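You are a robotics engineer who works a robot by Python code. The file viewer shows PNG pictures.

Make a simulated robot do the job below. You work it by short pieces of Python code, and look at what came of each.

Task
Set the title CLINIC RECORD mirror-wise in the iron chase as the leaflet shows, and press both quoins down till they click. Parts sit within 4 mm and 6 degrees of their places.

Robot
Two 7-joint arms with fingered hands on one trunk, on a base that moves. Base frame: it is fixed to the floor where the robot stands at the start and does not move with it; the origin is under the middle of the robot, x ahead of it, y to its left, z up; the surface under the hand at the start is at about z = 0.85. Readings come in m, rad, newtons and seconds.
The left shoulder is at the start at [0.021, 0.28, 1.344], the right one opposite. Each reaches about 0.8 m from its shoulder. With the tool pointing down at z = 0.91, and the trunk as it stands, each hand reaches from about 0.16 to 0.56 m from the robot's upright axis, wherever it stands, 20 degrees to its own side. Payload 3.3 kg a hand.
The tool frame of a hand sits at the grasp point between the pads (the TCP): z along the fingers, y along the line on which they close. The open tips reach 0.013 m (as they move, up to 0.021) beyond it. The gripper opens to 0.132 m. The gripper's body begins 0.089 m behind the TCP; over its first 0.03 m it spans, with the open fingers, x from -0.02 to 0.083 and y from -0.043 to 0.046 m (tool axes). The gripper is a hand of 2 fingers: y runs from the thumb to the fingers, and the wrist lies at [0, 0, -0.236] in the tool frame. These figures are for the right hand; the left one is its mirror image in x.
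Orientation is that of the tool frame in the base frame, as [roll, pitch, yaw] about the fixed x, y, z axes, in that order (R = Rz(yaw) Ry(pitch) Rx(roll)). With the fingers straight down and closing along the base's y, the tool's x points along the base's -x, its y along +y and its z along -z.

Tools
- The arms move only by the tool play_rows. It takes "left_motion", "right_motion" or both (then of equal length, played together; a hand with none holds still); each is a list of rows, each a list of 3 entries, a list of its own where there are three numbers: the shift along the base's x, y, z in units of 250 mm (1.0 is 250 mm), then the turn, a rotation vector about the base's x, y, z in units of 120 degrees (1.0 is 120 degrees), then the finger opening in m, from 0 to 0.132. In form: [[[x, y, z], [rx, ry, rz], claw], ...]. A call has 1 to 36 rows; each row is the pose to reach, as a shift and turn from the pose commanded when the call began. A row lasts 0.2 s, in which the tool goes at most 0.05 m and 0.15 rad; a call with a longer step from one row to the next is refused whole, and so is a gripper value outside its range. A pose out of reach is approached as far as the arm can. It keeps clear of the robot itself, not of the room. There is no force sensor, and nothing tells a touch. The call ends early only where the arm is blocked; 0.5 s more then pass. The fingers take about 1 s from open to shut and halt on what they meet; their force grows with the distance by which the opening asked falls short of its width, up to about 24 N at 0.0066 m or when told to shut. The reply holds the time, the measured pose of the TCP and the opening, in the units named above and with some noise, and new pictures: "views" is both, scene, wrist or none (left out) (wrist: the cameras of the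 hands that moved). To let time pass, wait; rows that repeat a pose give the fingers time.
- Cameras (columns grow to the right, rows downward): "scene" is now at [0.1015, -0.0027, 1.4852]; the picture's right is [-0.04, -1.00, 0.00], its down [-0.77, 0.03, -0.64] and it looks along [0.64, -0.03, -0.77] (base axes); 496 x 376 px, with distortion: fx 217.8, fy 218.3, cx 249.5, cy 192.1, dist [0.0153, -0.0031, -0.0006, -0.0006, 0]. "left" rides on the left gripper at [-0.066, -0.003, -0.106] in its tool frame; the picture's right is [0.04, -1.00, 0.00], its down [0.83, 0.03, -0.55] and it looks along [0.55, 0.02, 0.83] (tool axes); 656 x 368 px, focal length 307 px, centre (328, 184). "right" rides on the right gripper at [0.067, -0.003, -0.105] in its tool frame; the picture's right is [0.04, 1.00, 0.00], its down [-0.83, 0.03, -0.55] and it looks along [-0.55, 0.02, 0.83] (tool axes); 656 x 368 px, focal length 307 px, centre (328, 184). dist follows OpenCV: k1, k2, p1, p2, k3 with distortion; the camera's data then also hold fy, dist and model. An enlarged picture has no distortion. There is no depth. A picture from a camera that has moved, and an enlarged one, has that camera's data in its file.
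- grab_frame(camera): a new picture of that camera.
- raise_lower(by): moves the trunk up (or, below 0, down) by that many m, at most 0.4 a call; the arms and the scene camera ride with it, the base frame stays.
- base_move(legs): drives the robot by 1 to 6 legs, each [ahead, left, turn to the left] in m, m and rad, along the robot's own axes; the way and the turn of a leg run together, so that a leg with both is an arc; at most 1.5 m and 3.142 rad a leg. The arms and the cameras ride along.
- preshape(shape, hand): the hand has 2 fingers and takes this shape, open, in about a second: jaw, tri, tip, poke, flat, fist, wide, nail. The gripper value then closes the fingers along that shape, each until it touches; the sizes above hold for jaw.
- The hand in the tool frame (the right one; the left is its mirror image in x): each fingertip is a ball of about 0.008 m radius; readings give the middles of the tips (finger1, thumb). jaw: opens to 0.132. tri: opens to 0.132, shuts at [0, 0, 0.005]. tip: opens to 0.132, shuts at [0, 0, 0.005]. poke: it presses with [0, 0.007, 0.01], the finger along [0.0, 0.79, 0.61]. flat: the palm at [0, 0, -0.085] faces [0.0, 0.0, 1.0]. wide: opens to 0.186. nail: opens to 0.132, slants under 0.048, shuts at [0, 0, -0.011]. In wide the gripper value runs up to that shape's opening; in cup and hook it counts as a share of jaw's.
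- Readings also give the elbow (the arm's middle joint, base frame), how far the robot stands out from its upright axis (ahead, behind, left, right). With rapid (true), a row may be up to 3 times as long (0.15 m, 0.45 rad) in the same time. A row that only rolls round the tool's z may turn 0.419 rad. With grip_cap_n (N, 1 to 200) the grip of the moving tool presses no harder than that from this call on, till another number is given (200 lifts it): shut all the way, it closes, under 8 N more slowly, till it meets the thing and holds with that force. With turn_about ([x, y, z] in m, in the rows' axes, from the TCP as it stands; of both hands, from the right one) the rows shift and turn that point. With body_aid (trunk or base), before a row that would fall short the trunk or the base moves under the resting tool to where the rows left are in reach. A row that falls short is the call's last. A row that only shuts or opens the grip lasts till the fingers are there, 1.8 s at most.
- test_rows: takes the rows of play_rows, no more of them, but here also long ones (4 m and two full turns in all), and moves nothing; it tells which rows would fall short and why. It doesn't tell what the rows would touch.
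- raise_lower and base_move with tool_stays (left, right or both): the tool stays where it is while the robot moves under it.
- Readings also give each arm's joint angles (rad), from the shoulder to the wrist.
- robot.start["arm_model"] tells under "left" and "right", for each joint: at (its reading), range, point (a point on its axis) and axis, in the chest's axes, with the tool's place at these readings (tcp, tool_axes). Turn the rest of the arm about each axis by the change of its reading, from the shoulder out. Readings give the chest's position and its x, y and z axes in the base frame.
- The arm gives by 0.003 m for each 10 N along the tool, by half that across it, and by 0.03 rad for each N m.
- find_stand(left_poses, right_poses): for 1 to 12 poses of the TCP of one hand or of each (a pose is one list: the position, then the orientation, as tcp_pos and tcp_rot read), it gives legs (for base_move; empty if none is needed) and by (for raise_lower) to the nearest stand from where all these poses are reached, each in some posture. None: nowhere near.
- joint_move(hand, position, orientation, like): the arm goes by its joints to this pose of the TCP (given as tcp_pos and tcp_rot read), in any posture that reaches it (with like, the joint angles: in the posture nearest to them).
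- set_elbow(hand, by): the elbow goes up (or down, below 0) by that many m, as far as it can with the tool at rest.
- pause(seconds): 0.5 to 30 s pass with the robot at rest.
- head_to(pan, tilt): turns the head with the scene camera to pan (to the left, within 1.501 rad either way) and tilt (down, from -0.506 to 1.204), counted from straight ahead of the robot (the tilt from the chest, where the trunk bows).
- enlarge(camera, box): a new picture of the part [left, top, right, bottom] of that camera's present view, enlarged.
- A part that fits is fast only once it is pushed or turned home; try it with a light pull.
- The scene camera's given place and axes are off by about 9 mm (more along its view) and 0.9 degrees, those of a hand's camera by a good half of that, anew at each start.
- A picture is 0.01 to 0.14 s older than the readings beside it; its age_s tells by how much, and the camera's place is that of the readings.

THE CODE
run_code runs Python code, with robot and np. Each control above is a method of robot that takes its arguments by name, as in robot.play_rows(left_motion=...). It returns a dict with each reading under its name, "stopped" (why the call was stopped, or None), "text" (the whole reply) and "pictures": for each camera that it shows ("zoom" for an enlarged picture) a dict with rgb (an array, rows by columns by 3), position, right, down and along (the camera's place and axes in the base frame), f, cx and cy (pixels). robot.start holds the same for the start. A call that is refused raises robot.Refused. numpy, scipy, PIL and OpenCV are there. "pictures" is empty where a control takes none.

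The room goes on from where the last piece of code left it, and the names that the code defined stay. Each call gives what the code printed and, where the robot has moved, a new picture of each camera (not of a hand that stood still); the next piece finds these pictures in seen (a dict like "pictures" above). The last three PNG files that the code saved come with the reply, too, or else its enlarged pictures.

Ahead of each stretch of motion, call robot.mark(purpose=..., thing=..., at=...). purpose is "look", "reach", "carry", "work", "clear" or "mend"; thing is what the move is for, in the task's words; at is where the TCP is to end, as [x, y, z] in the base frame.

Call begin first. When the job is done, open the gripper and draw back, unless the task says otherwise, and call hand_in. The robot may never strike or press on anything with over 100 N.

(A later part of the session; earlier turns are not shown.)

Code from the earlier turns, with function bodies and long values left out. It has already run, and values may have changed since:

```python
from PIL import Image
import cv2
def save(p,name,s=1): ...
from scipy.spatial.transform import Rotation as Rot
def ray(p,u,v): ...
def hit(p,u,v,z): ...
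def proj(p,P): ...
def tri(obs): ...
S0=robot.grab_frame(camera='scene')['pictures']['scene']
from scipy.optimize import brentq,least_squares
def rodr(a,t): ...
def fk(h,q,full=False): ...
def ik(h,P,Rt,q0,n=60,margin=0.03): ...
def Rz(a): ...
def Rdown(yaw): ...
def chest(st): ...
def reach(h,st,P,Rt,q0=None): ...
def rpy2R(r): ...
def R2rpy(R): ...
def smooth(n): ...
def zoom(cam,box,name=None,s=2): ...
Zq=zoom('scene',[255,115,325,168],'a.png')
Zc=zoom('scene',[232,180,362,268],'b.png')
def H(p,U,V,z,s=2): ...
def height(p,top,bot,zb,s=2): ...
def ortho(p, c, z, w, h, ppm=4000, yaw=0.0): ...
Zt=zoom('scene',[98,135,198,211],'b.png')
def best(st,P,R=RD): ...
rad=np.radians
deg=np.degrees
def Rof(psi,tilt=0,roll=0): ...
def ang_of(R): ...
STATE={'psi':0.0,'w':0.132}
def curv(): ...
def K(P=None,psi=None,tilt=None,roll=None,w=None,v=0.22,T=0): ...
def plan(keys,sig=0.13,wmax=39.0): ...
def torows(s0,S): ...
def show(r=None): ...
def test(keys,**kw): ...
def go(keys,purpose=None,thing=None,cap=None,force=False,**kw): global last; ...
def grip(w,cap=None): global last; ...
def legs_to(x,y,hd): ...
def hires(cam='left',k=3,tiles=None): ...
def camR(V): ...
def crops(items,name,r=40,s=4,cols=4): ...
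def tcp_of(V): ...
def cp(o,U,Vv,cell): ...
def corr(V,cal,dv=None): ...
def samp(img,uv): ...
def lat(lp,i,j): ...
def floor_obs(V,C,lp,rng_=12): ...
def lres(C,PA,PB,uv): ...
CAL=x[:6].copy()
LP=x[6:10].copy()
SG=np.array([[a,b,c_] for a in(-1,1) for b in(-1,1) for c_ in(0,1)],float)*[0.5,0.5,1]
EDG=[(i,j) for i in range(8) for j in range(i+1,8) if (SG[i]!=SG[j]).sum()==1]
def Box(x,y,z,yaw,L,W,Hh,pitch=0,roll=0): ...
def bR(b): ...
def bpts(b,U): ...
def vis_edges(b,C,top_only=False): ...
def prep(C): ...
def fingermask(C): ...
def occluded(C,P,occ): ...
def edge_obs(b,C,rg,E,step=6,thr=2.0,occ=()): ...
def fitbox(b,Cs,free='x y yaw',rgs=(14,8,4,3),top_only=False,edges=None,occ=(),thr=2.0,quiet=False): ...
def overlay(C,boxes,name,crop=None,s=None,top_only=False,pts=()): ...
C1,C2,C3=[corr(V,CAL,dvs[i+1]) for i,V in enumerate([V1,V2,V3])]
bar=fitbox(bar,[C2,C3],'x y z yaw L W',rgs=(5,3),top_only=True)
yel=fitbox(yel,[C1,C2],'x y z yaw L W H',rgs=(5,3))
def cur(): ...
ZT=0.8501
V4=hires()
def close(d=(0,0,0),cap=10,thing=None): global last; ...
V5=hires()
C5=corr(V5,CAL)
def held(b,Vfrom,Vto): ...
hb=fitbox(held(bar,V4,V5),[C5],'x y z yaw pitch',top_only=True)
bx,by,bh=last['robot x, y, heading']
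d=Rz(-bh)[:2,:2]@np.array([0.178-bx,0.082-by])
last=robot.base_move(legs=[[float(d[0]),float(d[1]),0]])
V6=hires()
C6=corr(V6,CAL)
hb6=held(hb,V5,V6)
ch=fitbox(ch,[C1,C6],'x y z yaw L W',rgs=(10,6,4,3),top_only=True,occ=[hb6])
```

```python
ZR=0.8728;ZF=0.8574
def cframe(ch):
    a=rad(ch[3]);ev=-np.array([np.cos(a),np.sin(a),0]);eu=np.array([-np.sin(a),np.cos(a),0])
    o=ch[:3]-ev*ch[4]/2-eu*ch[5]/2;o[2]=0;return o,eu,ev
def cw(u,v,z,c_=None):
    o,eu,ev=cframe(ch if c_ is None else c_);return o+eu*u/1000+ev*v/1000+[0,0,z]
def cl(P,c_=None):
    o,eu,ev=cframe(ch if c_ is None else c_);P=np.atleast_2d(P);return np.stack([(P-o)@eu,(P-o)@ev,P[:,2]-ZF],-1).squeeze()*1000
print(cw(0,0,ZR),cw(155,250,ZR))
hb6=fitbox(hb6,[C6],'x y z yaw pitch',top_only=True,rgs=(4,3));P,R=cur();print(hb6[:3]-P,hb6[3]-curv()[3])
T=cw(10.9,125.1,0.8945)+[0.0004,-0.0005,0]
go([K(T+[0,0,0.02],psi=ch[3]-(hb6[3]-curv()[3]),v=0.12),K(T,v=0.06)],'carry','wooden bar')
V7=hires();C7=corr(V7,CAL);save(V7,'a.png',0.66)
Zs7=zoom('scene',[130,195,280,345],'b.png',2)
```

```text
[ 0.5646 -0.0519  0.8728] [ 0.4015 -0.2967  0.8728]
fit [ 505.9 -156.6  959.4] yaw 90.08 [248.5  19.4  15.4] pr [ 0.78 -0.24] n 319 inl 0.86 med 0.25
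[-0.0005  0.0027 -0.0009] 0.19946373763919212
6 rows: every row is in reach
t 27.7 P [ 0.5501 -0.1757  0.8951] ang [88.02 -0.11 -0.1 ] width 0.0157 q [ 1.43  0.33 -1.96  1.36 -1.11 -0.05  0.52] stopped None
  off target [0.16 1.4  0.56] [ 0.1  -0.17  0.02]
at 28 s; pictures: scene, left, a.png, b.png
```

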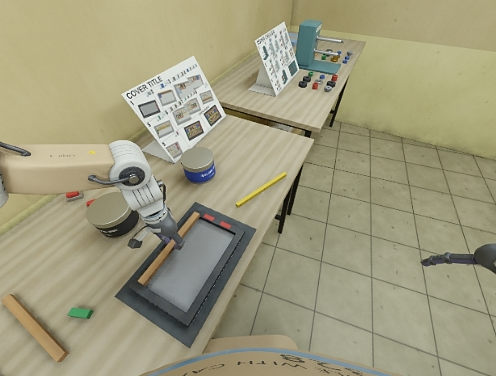

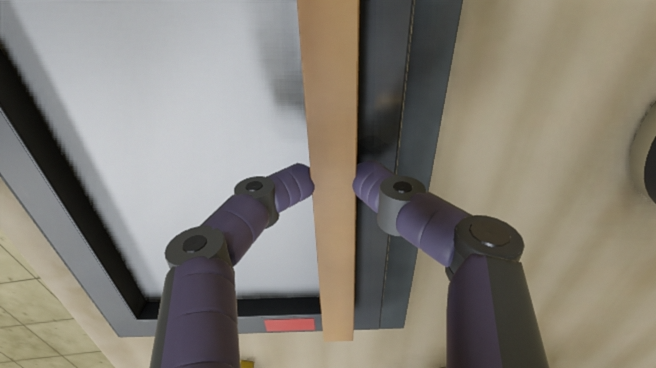

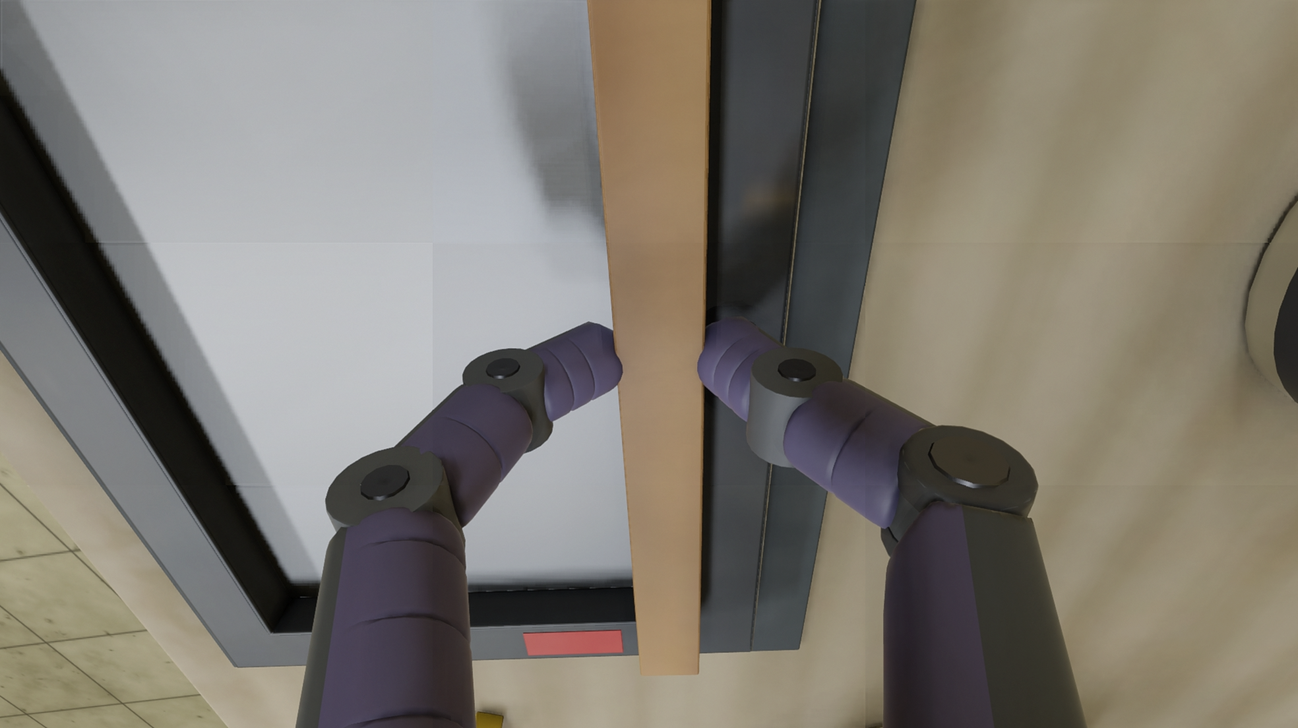

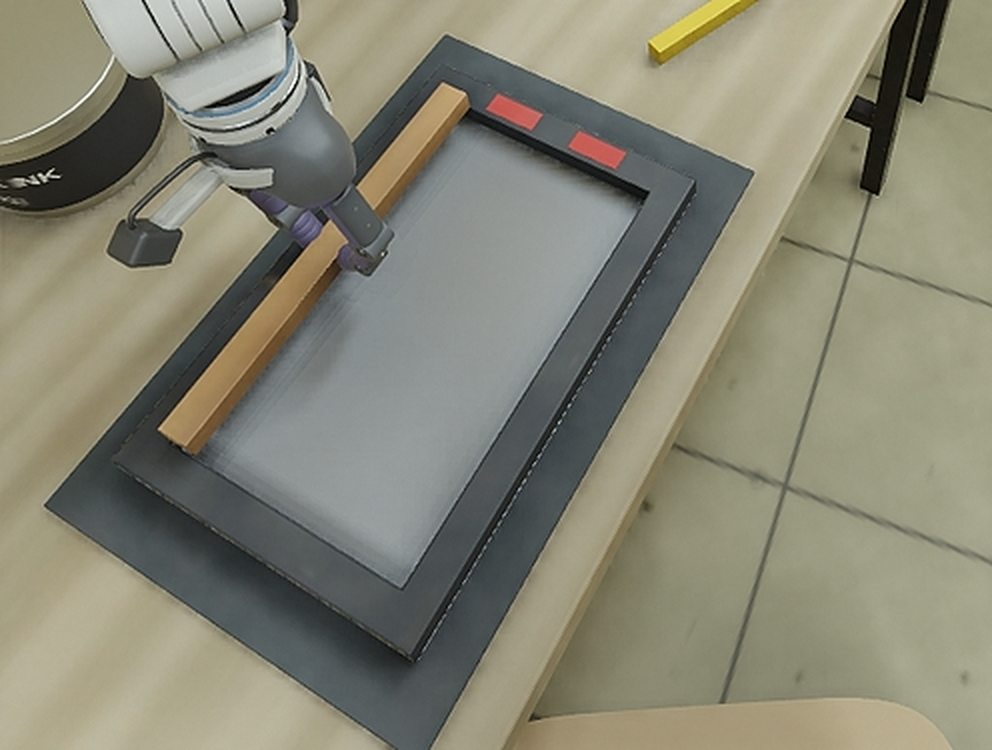

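```python
def mosaic(x0,y0,nx,ny,k=5.0,cam='scene'):
    w,h=(496,376) if cam=='scene' else (656,368);ov=10;T=[]
    for j in range(ny):
        for i in range(nx):
            bx=x0+i*(w-ov)/k;by=y0+j*(h-ov)/k
            T.append(robot.enlarge(camera=cam,box=[bx,by,bx+w/k,by+h/k])['pictures']['zoom'])
    f,cx,cy=T[0]['f'],T[0]['cx'],T[0]['cy'];Wd,Hd=nx*(w-ov)+ov,ny*(h-ov)+ov
    acc=np.zeros((Hd,Wd,3),np.float32);got=np.zeros((Hd,Wd),bool)
    for p in T:
        s=f/p['f'];M=np.float32([[s,0,cx-0.5-s*(p['cx']-0.5)],[0,s,cy-0.5-s*(p['cy']-0.5)]])
        im=cv2.warpAffine(p['rgb'].astype(np.float32),M,(Wd,Hd),flags=cv2.INTER_CUBIC,borderMode=cv2.BORDER_REPLICATE);m=cv2.warpAffine(np.ones((h,w),np.float32),M,(Wd,Hd))>0.99
        o=m&got
        if o.sum()>200: im*=acc[o].mean(0)/im[o].mean(0)
        acc[m&~got]=im[m&~got];got|=m
    o={n:np.array(T[0][n]) for n in ['position','right','down','along']};o.update(rgb=np.clip(acc,0,255).astype(np.uint8),f=f,cx=cx,cy=cy);return o
M7=mosaic(115,190,2,2,5.0);F7=mosaic(250,120,2,3,3.0)
TOP=[(i,j) for i,j in EDG if SG[i,2]==1 and SG[j,2]==1]
ch7=fitbox(ch,[C7],'x y yaw',rgs=(6,4,3),top_only=True,occ=[held(hb6,V6,V7)])
ch67=fitbox(ch,[C6,C7],'x y yaw W',rgs=(6,4,3),top_only=True,occ=[held(hb6,V6,V7)])
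# first guess from hand-picked corners
def solve_cam(V,obs,prior=np.r_[[0.007]*3,[0.012]*3]):
    s=least_squares(lambda c_:np.concatenate([(proj(corr(V,c_),P)[0]-uv) for P,uv in obs]+[c_/prior*0.3]),np.zeros(6),x_scale=1e-3);print(s.fun.round(1));return s.x
cs=bpts(ch,SG[1::2])
SC=solve_cam(Zc,[(cs[0],np.array([711,198])/2),(cs[1],np.array([803,497])/2),(cs[2],np.array([173,206])/2),(cs[3],np.array([185,510])/2)]);print(SC)
for it,rg in enumerate([14,8,4,3]):
    fo=floor_obs(F7,corr(F7,SC),LP,rg);eo=edge_obs(ch67,corr(M7,SC),min(rg,8),TOP,occ=[held(hb6,V6,V7)]);e2=edge_obs(ch,corr(Zc,SC),min(rg,4),TOP)
    def f(c_):
        return np.concatenate([lres(corr(F7,c_[:6]),lat(LP,*fo[0].T),lat(LP,*fo[1].T),fo[2])*0.5,lres(corr(M7,c_[:6]),bpts(ch67,eo[0]),bpts(ch67,eo[1]),eo[2]),lres(corr(Zc,c_[:6],c_[6:]),bpts(ch,e2[0]),bpts(ch,e2[1]),e2[2]),c_[6:]/7e-4])
    s=least_squares(f,np.r_[SC,np.zeros(6)],loss='cauchy',f_scale=max(0.7,rg/5),x_scale=1e-3);SC=s.x[:6];print(len(fo[0]),len(eo[0]),len(e2[0]),np.median(abs(s.fun)),np.mean(abs(s.fun)<1),SC[:3]*1000,deg(SC[3:]),s.x[6:]*1000)
S7=corr(M7,SC)
hb7=fitbox(held(hb6,V6,V7),[C7,S7],'x y z yaw pitch',rgs=(8,5,3))
print(cl(bpts(hb7,SG),ch67).round(1),hb7[:3]-cur()[0]);overlay(S7,[hb7,ch67],'a.png',s=1.3)
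```

```text
Traceback (most recent call last):
  File "code34", line 17, in <module>
    M7=mosaic(115,190,2,2,5.0);F7=mosaic(250,120,2,3,3.0)
                                  ~~~~~~^^^^^^^^^^^^^^^^^
  File "code34", line 7, in mosaic
    T.append(robot.enlarge(camera=cam,box=[bx,by,bx+w/k,by+h/k])['pictures']['zoom'])
             ~~~~~~~~~~~~~^^^^^^^^^^^^^^^^^^^^^^^^^^^^^^^^^^^^^^
Refused: 577.3333333333334 is not a number from 0 to 496
at 28 s; pictures: 170_zoom.png, 171_zoom.png, 172_zoom.png
```

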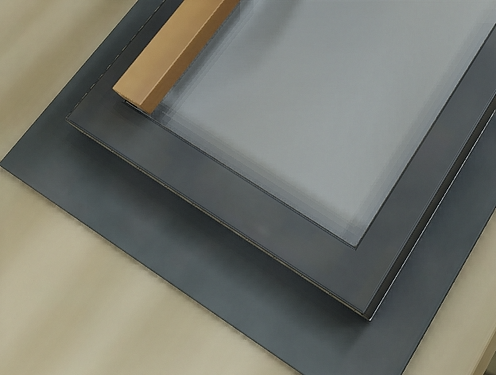

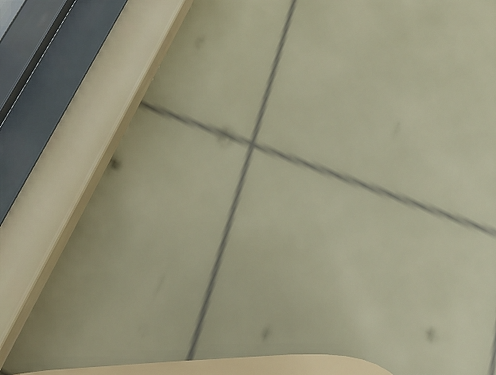

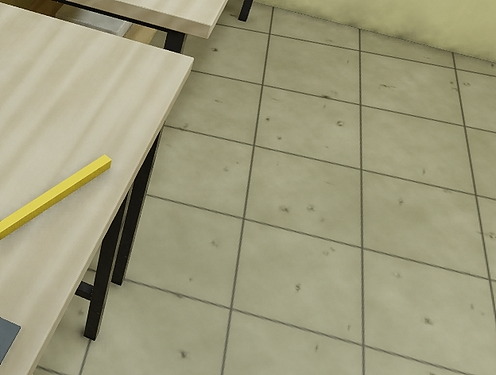

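```python
F7=mosaic(210,135,2,2,3.5)
TOP=[(i,j) for i,j in EDG if SG[i,2]==1 and SG[j,2]==1]
ch7=fitbox(ch,[C7],'x y yaw',rgs=(6,4,3),top_only=True,occ=[held(hb6,V6,V7)])
ch67=fitbox(ch,[C6,C7],'x y yaw W',rgs=(6,4,3),top_only=True,occ=[held(hb6,V6,V7)])
def solve_cam(V,obs,prior=np.r_[[0.007]*3,[0.012]*3]):
    s=least_squares(lambda c_:np.concatenate([(proj(corr(V,c_),P)[0]-uv) for P,uv in obs]+[c_/prior*0.3]),np.zeros(6),x_scale=1e-3);print(s.fun.round(1));return s.x
cs=bpts(ch,SG[1::2])
SC=solve_cam(Zc,[(cs[0],np.array([711,198])/2),(cs[1],np.array([803,497])/2),(cs[2],np.array([173,206])/2),(cs[3],np.array([185,510])/2)]);print(SC)
for it,rg in enumerate([14,8,4,3]):
    fo=floor_obs(F7,corr(F7,SC),LP,rg);eo=edge_obs(ch67,corr(M7,SC),min(rg,8),TOP,occ=[held(hb6,V6,V7)]);e2=edge_obs(ch,corr(Zc,SC),min(rg,4),TOP)
    def f(c_):
        return np.concatenate([lres(corr(F7,c_[:6]),lat(LP,*fo[0].T),lat(LP,*fo[1].T),fo[2])*0.5,lres(corr(M7,c_[:6]),bpts(ch67,eo[0]),bpts(ch67,eo[1]),eo[2]),lres(corr(Zc,c_[:6],c_[6:]),bpts(ch,e2[0]),bpts(ch,e2[1]),e2[2]),c_[6:]/7e-4])
    s=least_squares(f,np.r_[SC,np.zeros(6)],loss='cauchy',f_scale=max(0.7,rg/5),x_scale=1e-3);SC=s.x[:6];print(len(fo[0]),len(eo[0]),len(e2[0]),np.median(abs(s.fun)),np.mean(abs(s.fun)<1),SC[:3]*1000,deg(SC[3:]),s.x[6:]*1000)
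S7=corr(M7,SC)
hb7=fitbox(held(hb6,V6,V7),[C7,S7],'x y z yaw pitch',rgs=(8,5,3))
print(cl(bpts(hb7,SG),ch67).round(1),hb7[:3]-cur()[0]);overlay(S7,[hb7,ch67],'a.png',s=1.3)
```

```text
fit [ 482.3 -174.2  872.8] yaw 88.01 [250.3 155.4  16. ] pr [0. 0.] n 181 inl 0.97 med 0.24
fit [ 482.5 -174.3  872.8] yaw 87.87 [250.3 155.5  16. ] pr [0. 0.] n 342 inl 0.65 med 0.73
[-0.3 -0.5  0.1  0.6  0.   0.2  0.2 -0.3  0.4  0.5 -0.2  0.3 -0.   0.2]
[ 0.009   0.0107 -0.0046  0.0114 -0.0013  0.0073]
295 145 142 0.15249484106824712 0.9863945578231292 [ 1.8014  7.3954 -0.7485] [0.3313 0.4885 0.4107] [-0.6044  0.0873  0.8353 -0.3426 -0.6057  0.5929]
297 147 142 0.14030733396612324 0.9847972972972973 [ 1.8462  7.4754 -0.8182] [0.3383 0.4877 0.4196] [-0.6507  0.104   0.9927 -0.2653 -0.5651  0.6836]
296 147 142 0.13091554856214985 0.9864636209813875 [ 1.8013  7.4281 -0.7168] [0.3314 0.4892 0.4161] [-3.0586 -0.3261 -0.0511 -0.2242 -3.9562  1.9051]
296 146 142 0.12576672282117418 0.988135593220339 [ 1.8125  7.3881 -0.732 ] [0.329  0.4882 0.4151] [-3.1153 -0.4373 -0.0615 -0.2002 -3.9705  2.149 ]
fit [ 549.5 -176.   893.1] yaw 88.22 [248.5  19.4  15.4] pr [ 0.33 -0.22] n 513 inl 0.67 med 0.55
[[  0.2 248.6  21.1]
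 [  0.3 248.5  36.5]
 [ 19.6 248.7  21. ]
 [ 19.7 248.6  36.4]
 [  1.7   0.1  19.6]
 [  1.8   0.   35. ]
 [ 21.1   0.2  19.6]
 [ 21.2   0.1  35. ]] [-0.0006 -0.0003 -0.0019]
at 28 s; pictures: a.png
```

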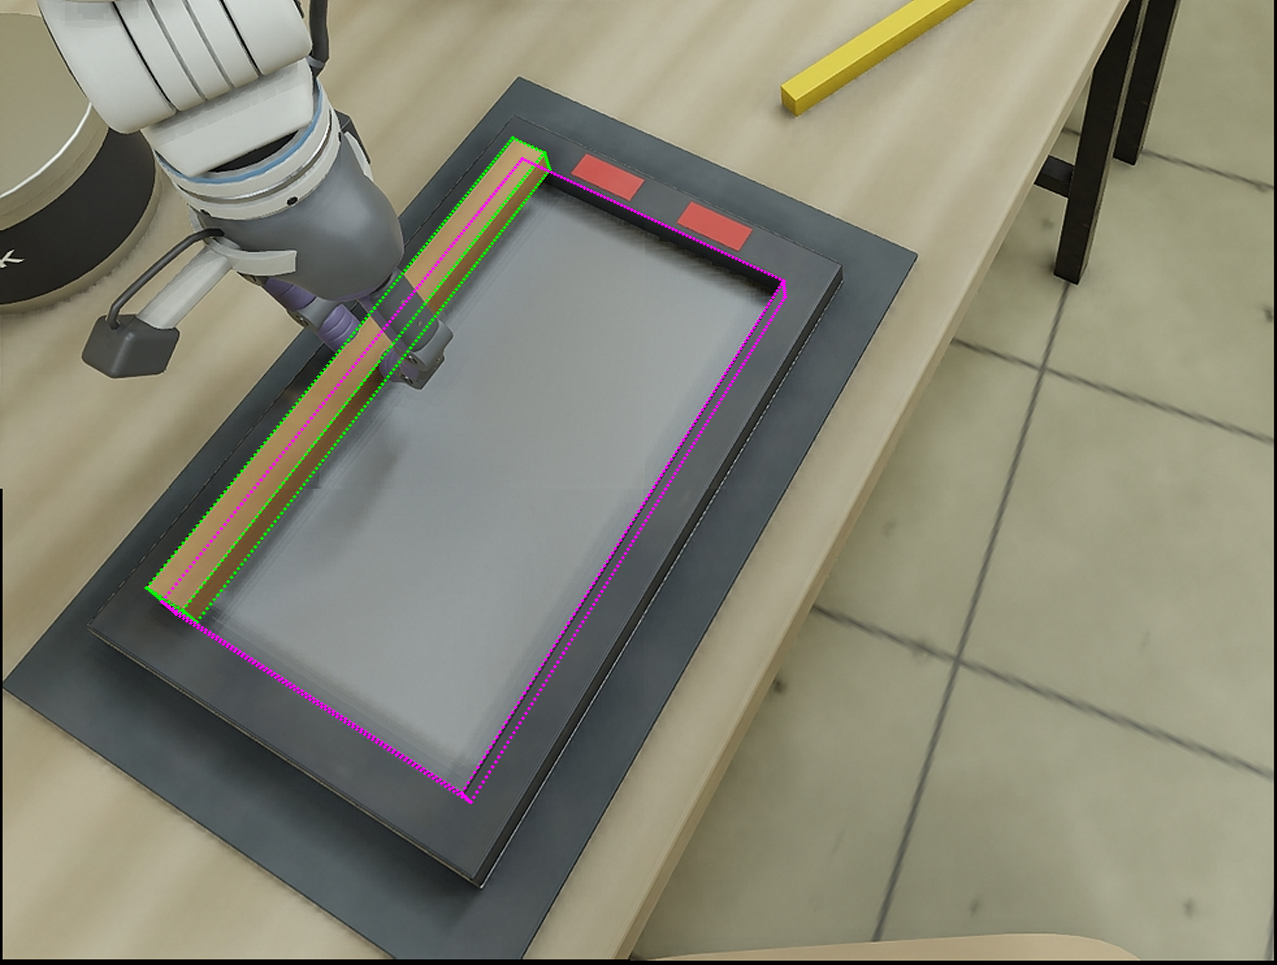

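```python
ch=ch7.copy();ch[:2]=(ch7[:2]+ch67[:2])/2;ch[3]=87.97
o,eu,ev=cframe(ch);s=curv()
P=s[:3]+ev*0.0008+eu*0.0002
go([K([P[0],P[1],0.8925],psi=s[3]-0.22,v=0.02),K([P[0],P[1],0.8858],v=0.02)],'carry','wooden bar')
def look_chase(k=3,occ=None):
    V=hires(k=k);return V,corr(V,CAL),corr(mosaic(115,190,2,2,5.0),SC)
V8,C8,S8=look_chase()
hb8=held(hb7,V7,V8)
c8=fitbox(ch,[C8],'x y yaw',rgs=(6,4,3),top_only=True,occ=[hb8]);c8s=fitbox(ch,[S8],'x y yaw',rgs=(6,4,3),top_only=True,occ=[hb8])
hb8=fitbox(hb8,[C8,S8],'x y z yaw pitch',rgs=(8,5,3),top_only=True)
print(cl(bpts(hb8,SG),c8).round(1),hb8[:3]-cur()[0])
a=proj(S8,bpts(hb8,[[0.5,0,0.5],[-0.5,0,0.5]]));crops([(S8,*a[0]),(S8,*a[1]),(C8,*proj(C8,bpts(hb8,[-0.5,0,0.5]))[0])],'a.png',r=55,s=4,cols=3)
```

```text
4 rows: every row is in reach
t 28.7 P [ 0.5521 -0.1764  0.8873] ang [88.1  -0.15 -0.28] width 0.0158 q [ 1.41  0.32 -1.97  1.33 -1.1  -0.05  0.5 ] stopped None
  off target [2.24 0.04 1.51] [ 0.29 -0.04 -0.18]
fit [ 483.3 -173.6  872.8] yaw 88.05 [250.3 155.4  16. ] pr [0. 0.] n 170 inl 1.00 med 0.01
fit [ 482.4 -174.3  872.8] yaw 88.00 [250.3 155.4  16. ] pr [0. 0.] n 151 inl 0.99 med 0.01
fit [ 551.4 -176.2  887.1] yaw 88.24 [248.5  19.4  15.4] pr [-0.2  -0.39] n 337 inl 0.96 med 0.24
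[[ -0.6 249.5  13.9]
 [ -0.5 249.6  29.3]
 [ 18.8 249.6  13.8]
 [ 18.9 249.6  29.2]
 [  0.2   1.   14.8]
 [  0.3   1.1  30.2]
 [ 19.6   1.1  14.7]
 [ 19.7   1.1  30.1]] [-0.0007  0.0002 -0.0002]
at 29 s; pictures: scene, left, a.png
```

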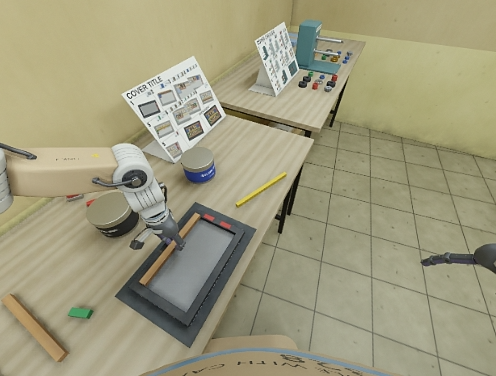

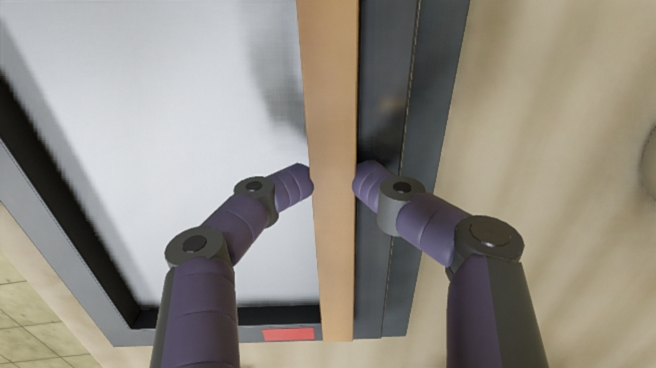

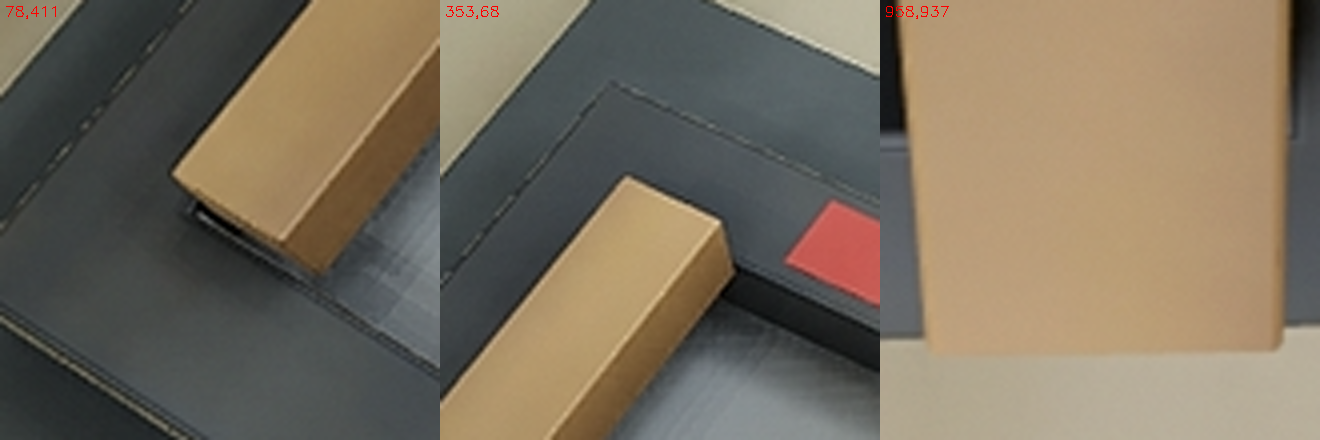

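```python
s=curv();P=s[:3]+eu*0.0017+[0,0,-0.0008]
go([K(P,psi=s[3]-0.1,v=0.01)],'carry','wooden bar')
V8b,C8b,S8b=look_chase()
h=held(hb8,V8,V8b)
c8=fitbox(ch,[C8b],'x y yaw',rgs=(6,4,3),top_only=True,occ=[h]);c8s=fitbox(ch,[S8b],'x y yaw',rgs=(6,4,3),top_only=True,occ=[h])
h=fitbox(h,[C8b,S8b],'x y z yaw pitch',rgs=(8,5,3),top_only=True)
print(cl(bpts(h,SG),c8).round(1),h[:3]-cur()[0])
a=proj(S8b,bpts(h,[[0.5,0,0.5],[-0.5,0,0.5]]));crops([(S8b,*a[0]),(S8b,*a[1]),(C8b,*proj(C8b,bpts(h,[-0.5,0,0.5]))[0])],'a.png',r=55,s=4,cols=3)
```

```text
3 rows: every row is in reach
t 29.5 P [ 0.5504 -0.1774  0.8867] ang [87.56  0.04 -0.26] width 0.0155 q [ 1.41  0.32 -1.97  1.33 -1.1  -0.06  0.5 ] stopped None
  off target [-0.05 -1.07  0.22] [-0.44  0.19  0.01]
fit [ 482.7 -173.8  872.8] yaw 88.58 [250.3 155.4  16. ] pr [0. 0.] n 170 inl 0.68 med 0.51
fit [ 482.5 -174.4  872.8] yaw 88.00 [250.3 155.4  16. ] pr [0. 0.] n 150 inl 0.99 med 0.00
fit [ 549.7 -177.2  886.7] yaw 87.70 [248.5  19.4  15.4] pr [ 0.05 -0.38] n 358 inl 0.72 med 0.37
[[  2.7 251.3  14.1]
 [  2.8 251.3  29.5]
 [ 22.1 251.   13.9]
 [ 22.2 251.   29.3]
 [ -1.1   2.8  13.9]
 [ -1.    2.8  29.3]
 [ 18.3   2.5  13.7]
 [ 18.4   2.5  29.1]] [-0.0007  0.0002 -0.    ]
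at 30 s; pictures: scene, a.png
```

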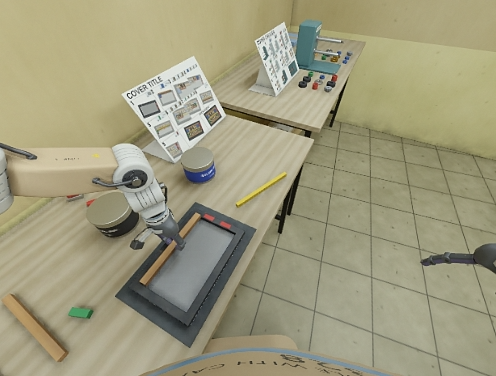

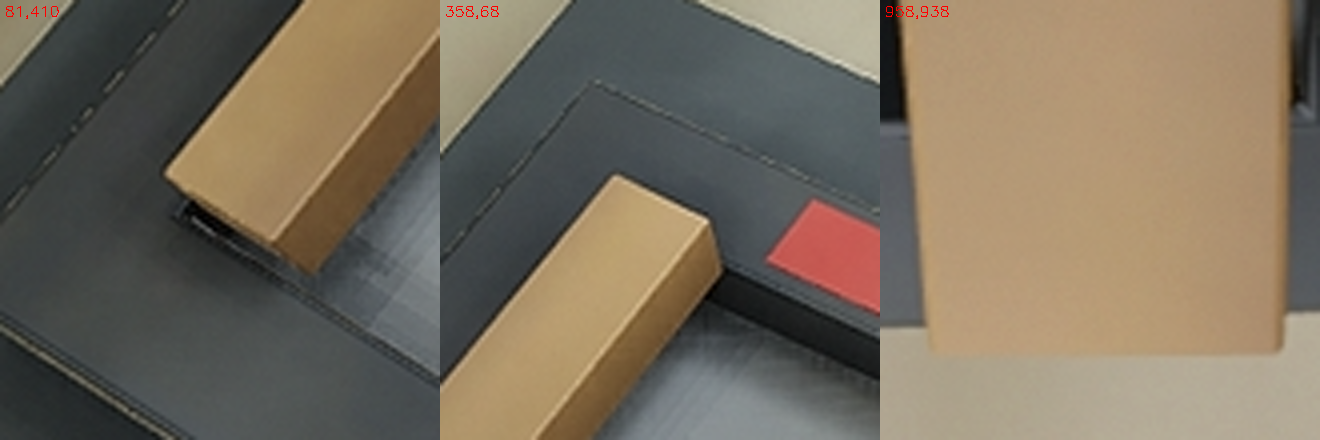

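```python
def zoomat(cam,P,k,cal):
    g=robot.grab_frame(camera=cam)['pictures'][cam];u,v=proj(corr(g,cal),P)[0];h_,w_=g['rgb'].shape[:2]
    x0=np.clip(u-w_/k/2,0,w_-w_/k);y0=np.clip(v-h_/k/2,0,h_-h_/k)
    return corr(zoom(cam,[x0,y0,x0+w_/k,y0+h_/k]),cal)
za=zoomat('scene',bpts(h,[0.5,0,0.3]),14,SC);zb=zoomat('scene',bpts(h,[-0.5,0,0.3]),14,SC)
Image.fromarray(np.hstack([za['rgb'],zb['rgb']]).astype(np.uint8)).resize((1488,564),Image.LANCZOS).save('a.png')
zc=zoomat('scene',bpts(h,[0,0,0.3]),6,SC);save(zc,'b.png',2)
overlay(C8b,[h,c8s],'c.png',crop=(850,0,1350,1104),top_only=True)
```

```text
at 30 s; pictures: a.png, b.png, c.png
```

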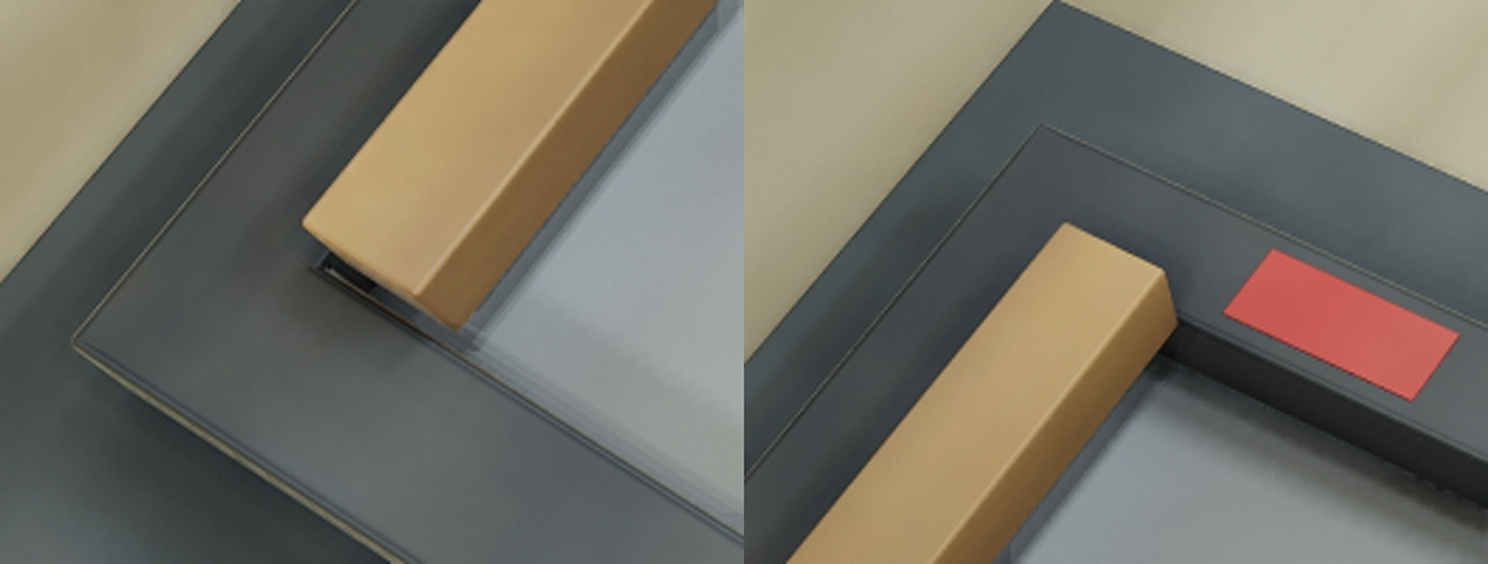

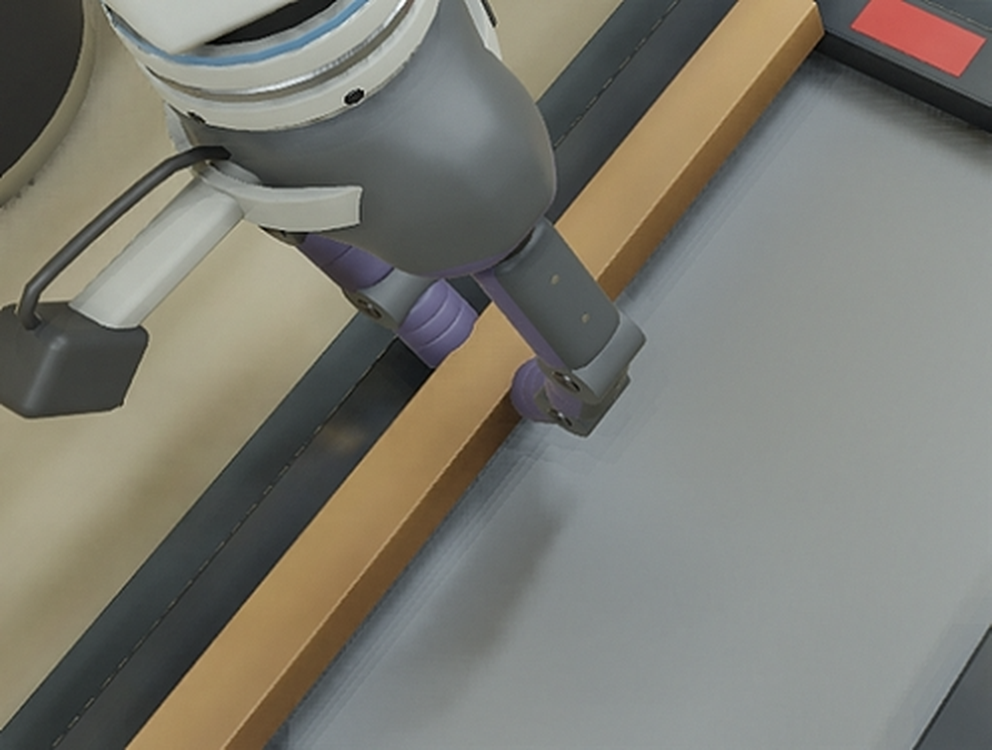

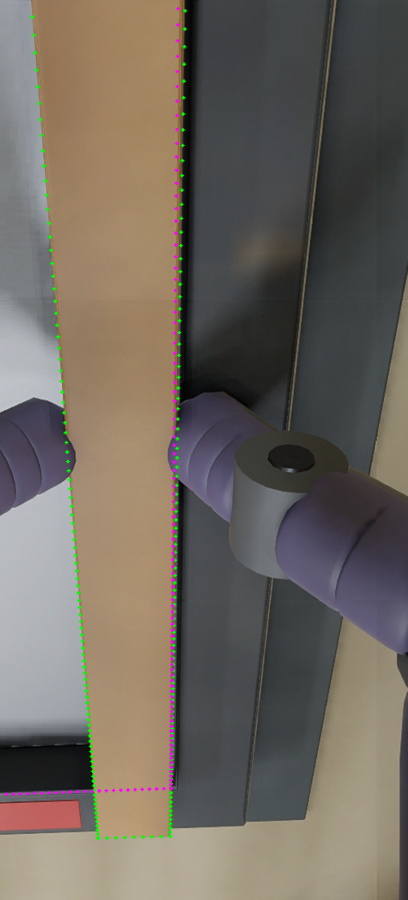

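```python
def release(w,d=(0,0,0),thing=None):
    global last
    robot.mark(purpose='clear',thing=thing,at=[float(v) for v in cur()[0]+d])
    d=[float(v)/0.25 for v in d]
    last=robot.play_rows(left_motion=[[d,[0,0,0],float(w)]]*(2 if np.linalg.norm(d)>0 else 1));STATE['w']=w;show()
release(0.028,(0,0.0005,0.0006),'wooden bar')
V9,C9,S9=look_chase()
tb=Box(*cw(11,125,ZF+0.0154),88,0.2485,0.0194,0.0154)
c9s=fitbox(ch,[S9],'x y yaw',rgs=(6,4,3),top_only=True,occ=[tb])
tb=fitbox(tb,[C9,S9],'x y z yaw pitch',rgs=(12,8,5,3),top_only=True);print(cl(bpts(tb,SG[1::2]),c9s).round(1))
save(S9,'a.png',1.3);overlay(C9,[tb,c9s],'b.png',top_only=True)
```

```text
t 30.9 P [ 0.5486 -0.1786  0.887 ] ang [87.46 -0.04 -0.44] width 0.0309 q [ 1.41  0.31 -1.97  1.33 -1.1  -0.06  0.5 ] stopped None
fit [ 482.3 -174.4  872.8] yaw 87.97 [250.3 155.4  16. ] pr [0. 0.] n 224 inl 0.86 med 0.27
fit [ 548.7 -176.3  873.5] yaw 88.07 [248.5  19.4  15.4] pr [0.12 0.  ] n 365 inl 0.98 med 0.22
[[  1.3 248.9  16.3]
 [ 20.7 248.9  16.3]
 [  1.7   0.4  15.8]
 [ 21.1   0.4  15.8]]
at 31 s; pictures: scene, left, a.png, b.png
```

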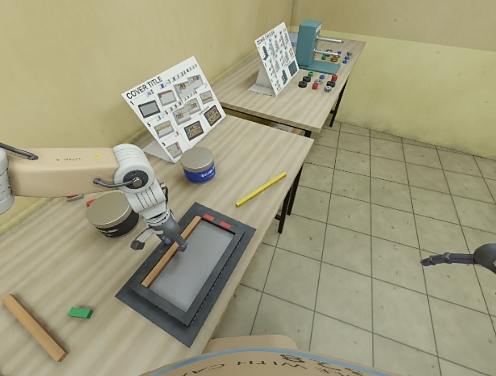

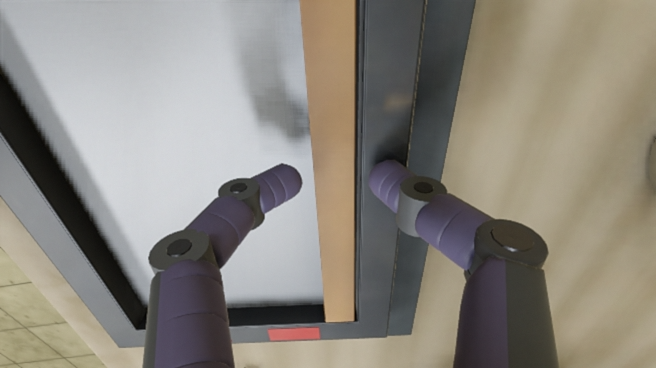

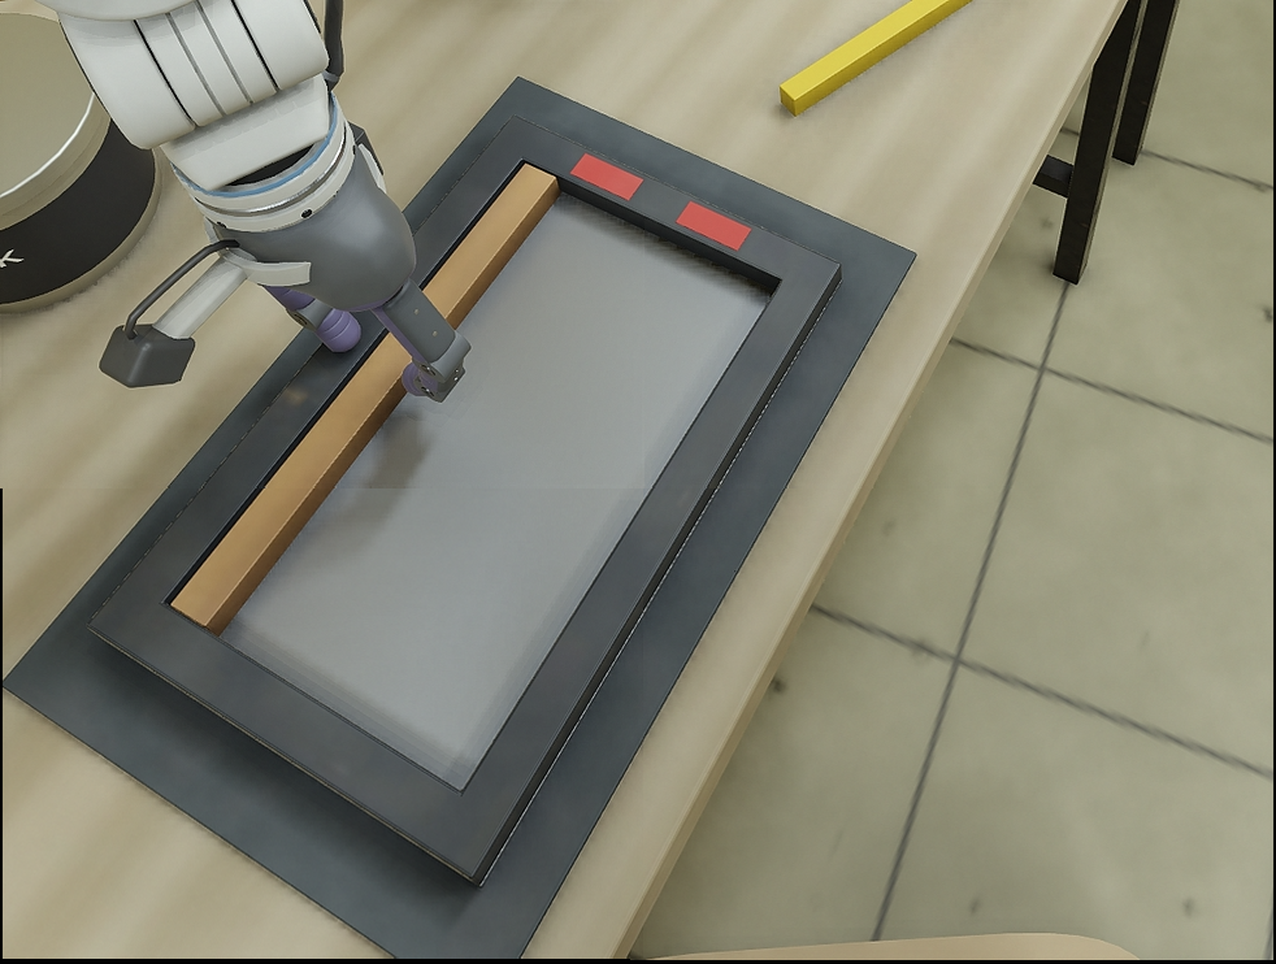

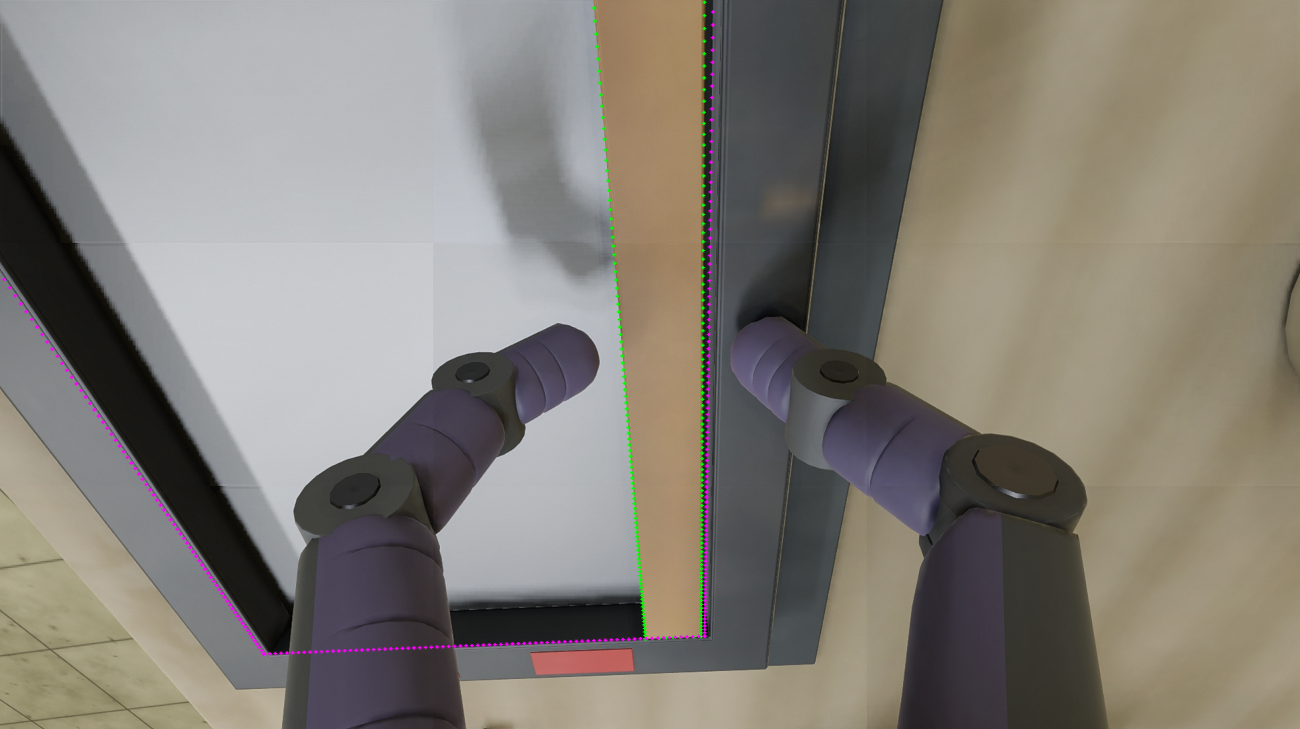

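```python
ZF=0.858;ZR=0.8735
ch[:2]=0.4824,-0.1744;ch[3]=88.0
placed={'bar1':tb}
S0c=corr(S0,SC)
Bb=np.array([hit(S0c,190+U/12.4,115+V/12.4,0.8655) for U,V in [(174,160),(266,132),(316,194),(221,224)]]);print(Bb,Bb.mean(0),np.linalg.norm(Bb-np.roll(Bb,1,0),axis=1),deg(np.arctan2(*(Bb[0]+Bb[1]-Bb[2]-Bb[3])[1::-1])))
Zqc=corr(Zq,SC);print('wall',H(Zqc,500,133,0.85),'blue2',np.mean([H(Zqc,*c_,0.8655) for c_ in [(682,202),(756,159),(867,222),(792,266)]],0))
print('check chase corner',H(corr(Zc,SC),173,206,0.8728),cw(0,0,ZR))
def tcp_for(Pball,psi,tilt=0,roll=0): return np.array(Pball)-0.005*Rof(psi,tilt,roll)[:,2]
bc=Bb.mean(0)
for tl in (-15,-22,-30):
    G=tcp_for([bc[0],bc[1],0.864],15,tl);A=G-0.045*Rof(15,tl)[:,2]
    test([K(cur()[0]+[0,0,0.04]),K([0.75,0.08,0.96],psi=45),K(A,psi=15,tilt=tl),K(G)])
```

```text
[[1.0368 0.165  0.8655]
 [1.0546 0.1298 0.8655]
 [1.0111 0.108  0.8655]
 [0.993  0.1436 0.8655]] [1.0239 0.1366 0.8655] [0.0487 0.0394 0.0486 0.0399] 26.3033683111616
wall [ 1.0721 -0.2728  0.85  ] blue2 [ 0.9952 -0.3521  0.8655]
check chase corner [ 0.5635 -0.0521  0.8728] [ 0.5644 -0.052   0.8735]
17 rows: left hand would fall short: row 16, 17 (row 16: joint 3 at its end (1 is at the shoulder); short by 0.032 m and 0.035 rad; the last pose is in reach with the trunk moved by -0.1 m; with body_aid the robot looks for a place from which the rows are in reach)
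17 rows: left hand would fall short: row 17 (row 17: joint 3 at its end (1 is at the shoulder); short by 0.022 m and 0.0 rad; the last pose is in reach with the trunk moved by -0.15 m; with body_aid the robot looks for a place from which the rows are in reach)
17 rows: every row is in reach
at 31 s; pictures: scene
```

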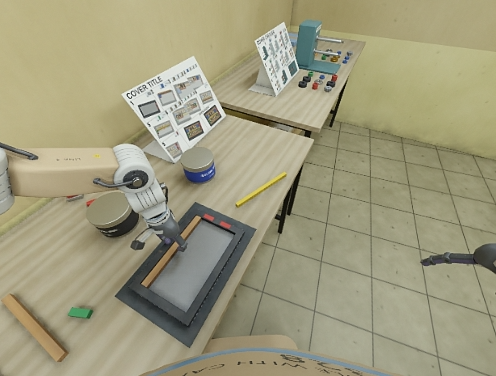

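```python
Ztc=corr(Zt,SC)
print('letter body h',height(Ztc,(722,602),(716,645),0.853),height(Ztc,(602,412),(614,446),0.853))
print([H(Ztc,*c_,0.858) for c_ in [(762,700),(905,122),(312,127),(10,708)]])
zl=0.8765
im=ortho(Ztc,(0.745,0.365),zl,0.34,0.38,3000);Image.fromarray(im).save('a.png')
def o2w(U,V,c=(0.745,0.365),w=0.34,h=0.38,ppm=3000,z=zl): return np.array([c[0]+h/2-V/ppm,c[1]+w/2-U/ppm,z])
for tl in (-30,-34):
    G=tcp_for([bc[0],bc[1],0.864],26,tl);A=G-0.045*Rof(26,tl)[:,2]
    test([K(cur()[0]+[0,0,0.04]),K([0.75,0.08,0.96],psi=45),K(A,psi=26,tilt=tl),K(G)])
for n,P,psi in [('L',(0.88,0.39),0),('Cf',(0.865,0.315),194),('I',(0.80,0.465),166),('Cn',(0.615,0.40),60),('I2',(0.66,0.47),90),('D',(0.62,0.27),6)]:
    print(n,end=' ');test([K(cur()[0]+[0,0,0.04]),K([0.70,0.12,0.94],psi=(88+psi)/2),K([*P,0.93],psi=psi),K([*P,0.878])])
```

```text
letter body h 0.020392956456814604 0.018856955624293237
[array([0.5722, 0.23  , 0.858 ]), array([0.9016, 0.2186, 0.858 ]), array([0.9128, 0.4887, 0.858 ]), array([0.5835, 0.4986, 0.858 ])]
17 rows: left hand would fall short: row 17 (row 17: joint 3 at its end (1 is at the shoulder); short by 0.019 m and 0.0 rad; the last pose is in reach with the trunk moved by -0.15 m; with body_aid the robot looks for a place from which the rows are in reach)
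17 rows: left hand would fall short: row 17 (row 17: joint 3 at its end (1 is at the shoulder); short by 0.012 m and 0.0 rad; another posture of the arm reaches the last pose; with body_aid the robot looks for a place from which the rows are in reach)
L 19 rows: every row is in reach
Cf 18 rows: every row is in reach
I 20 rows: every row is in reach
Cn 18 rows: every row is in reach
I2 19 rows: every row is in reach
D 17 rows: every row is in reach
at 31 s; pictures: scene, a.png
```

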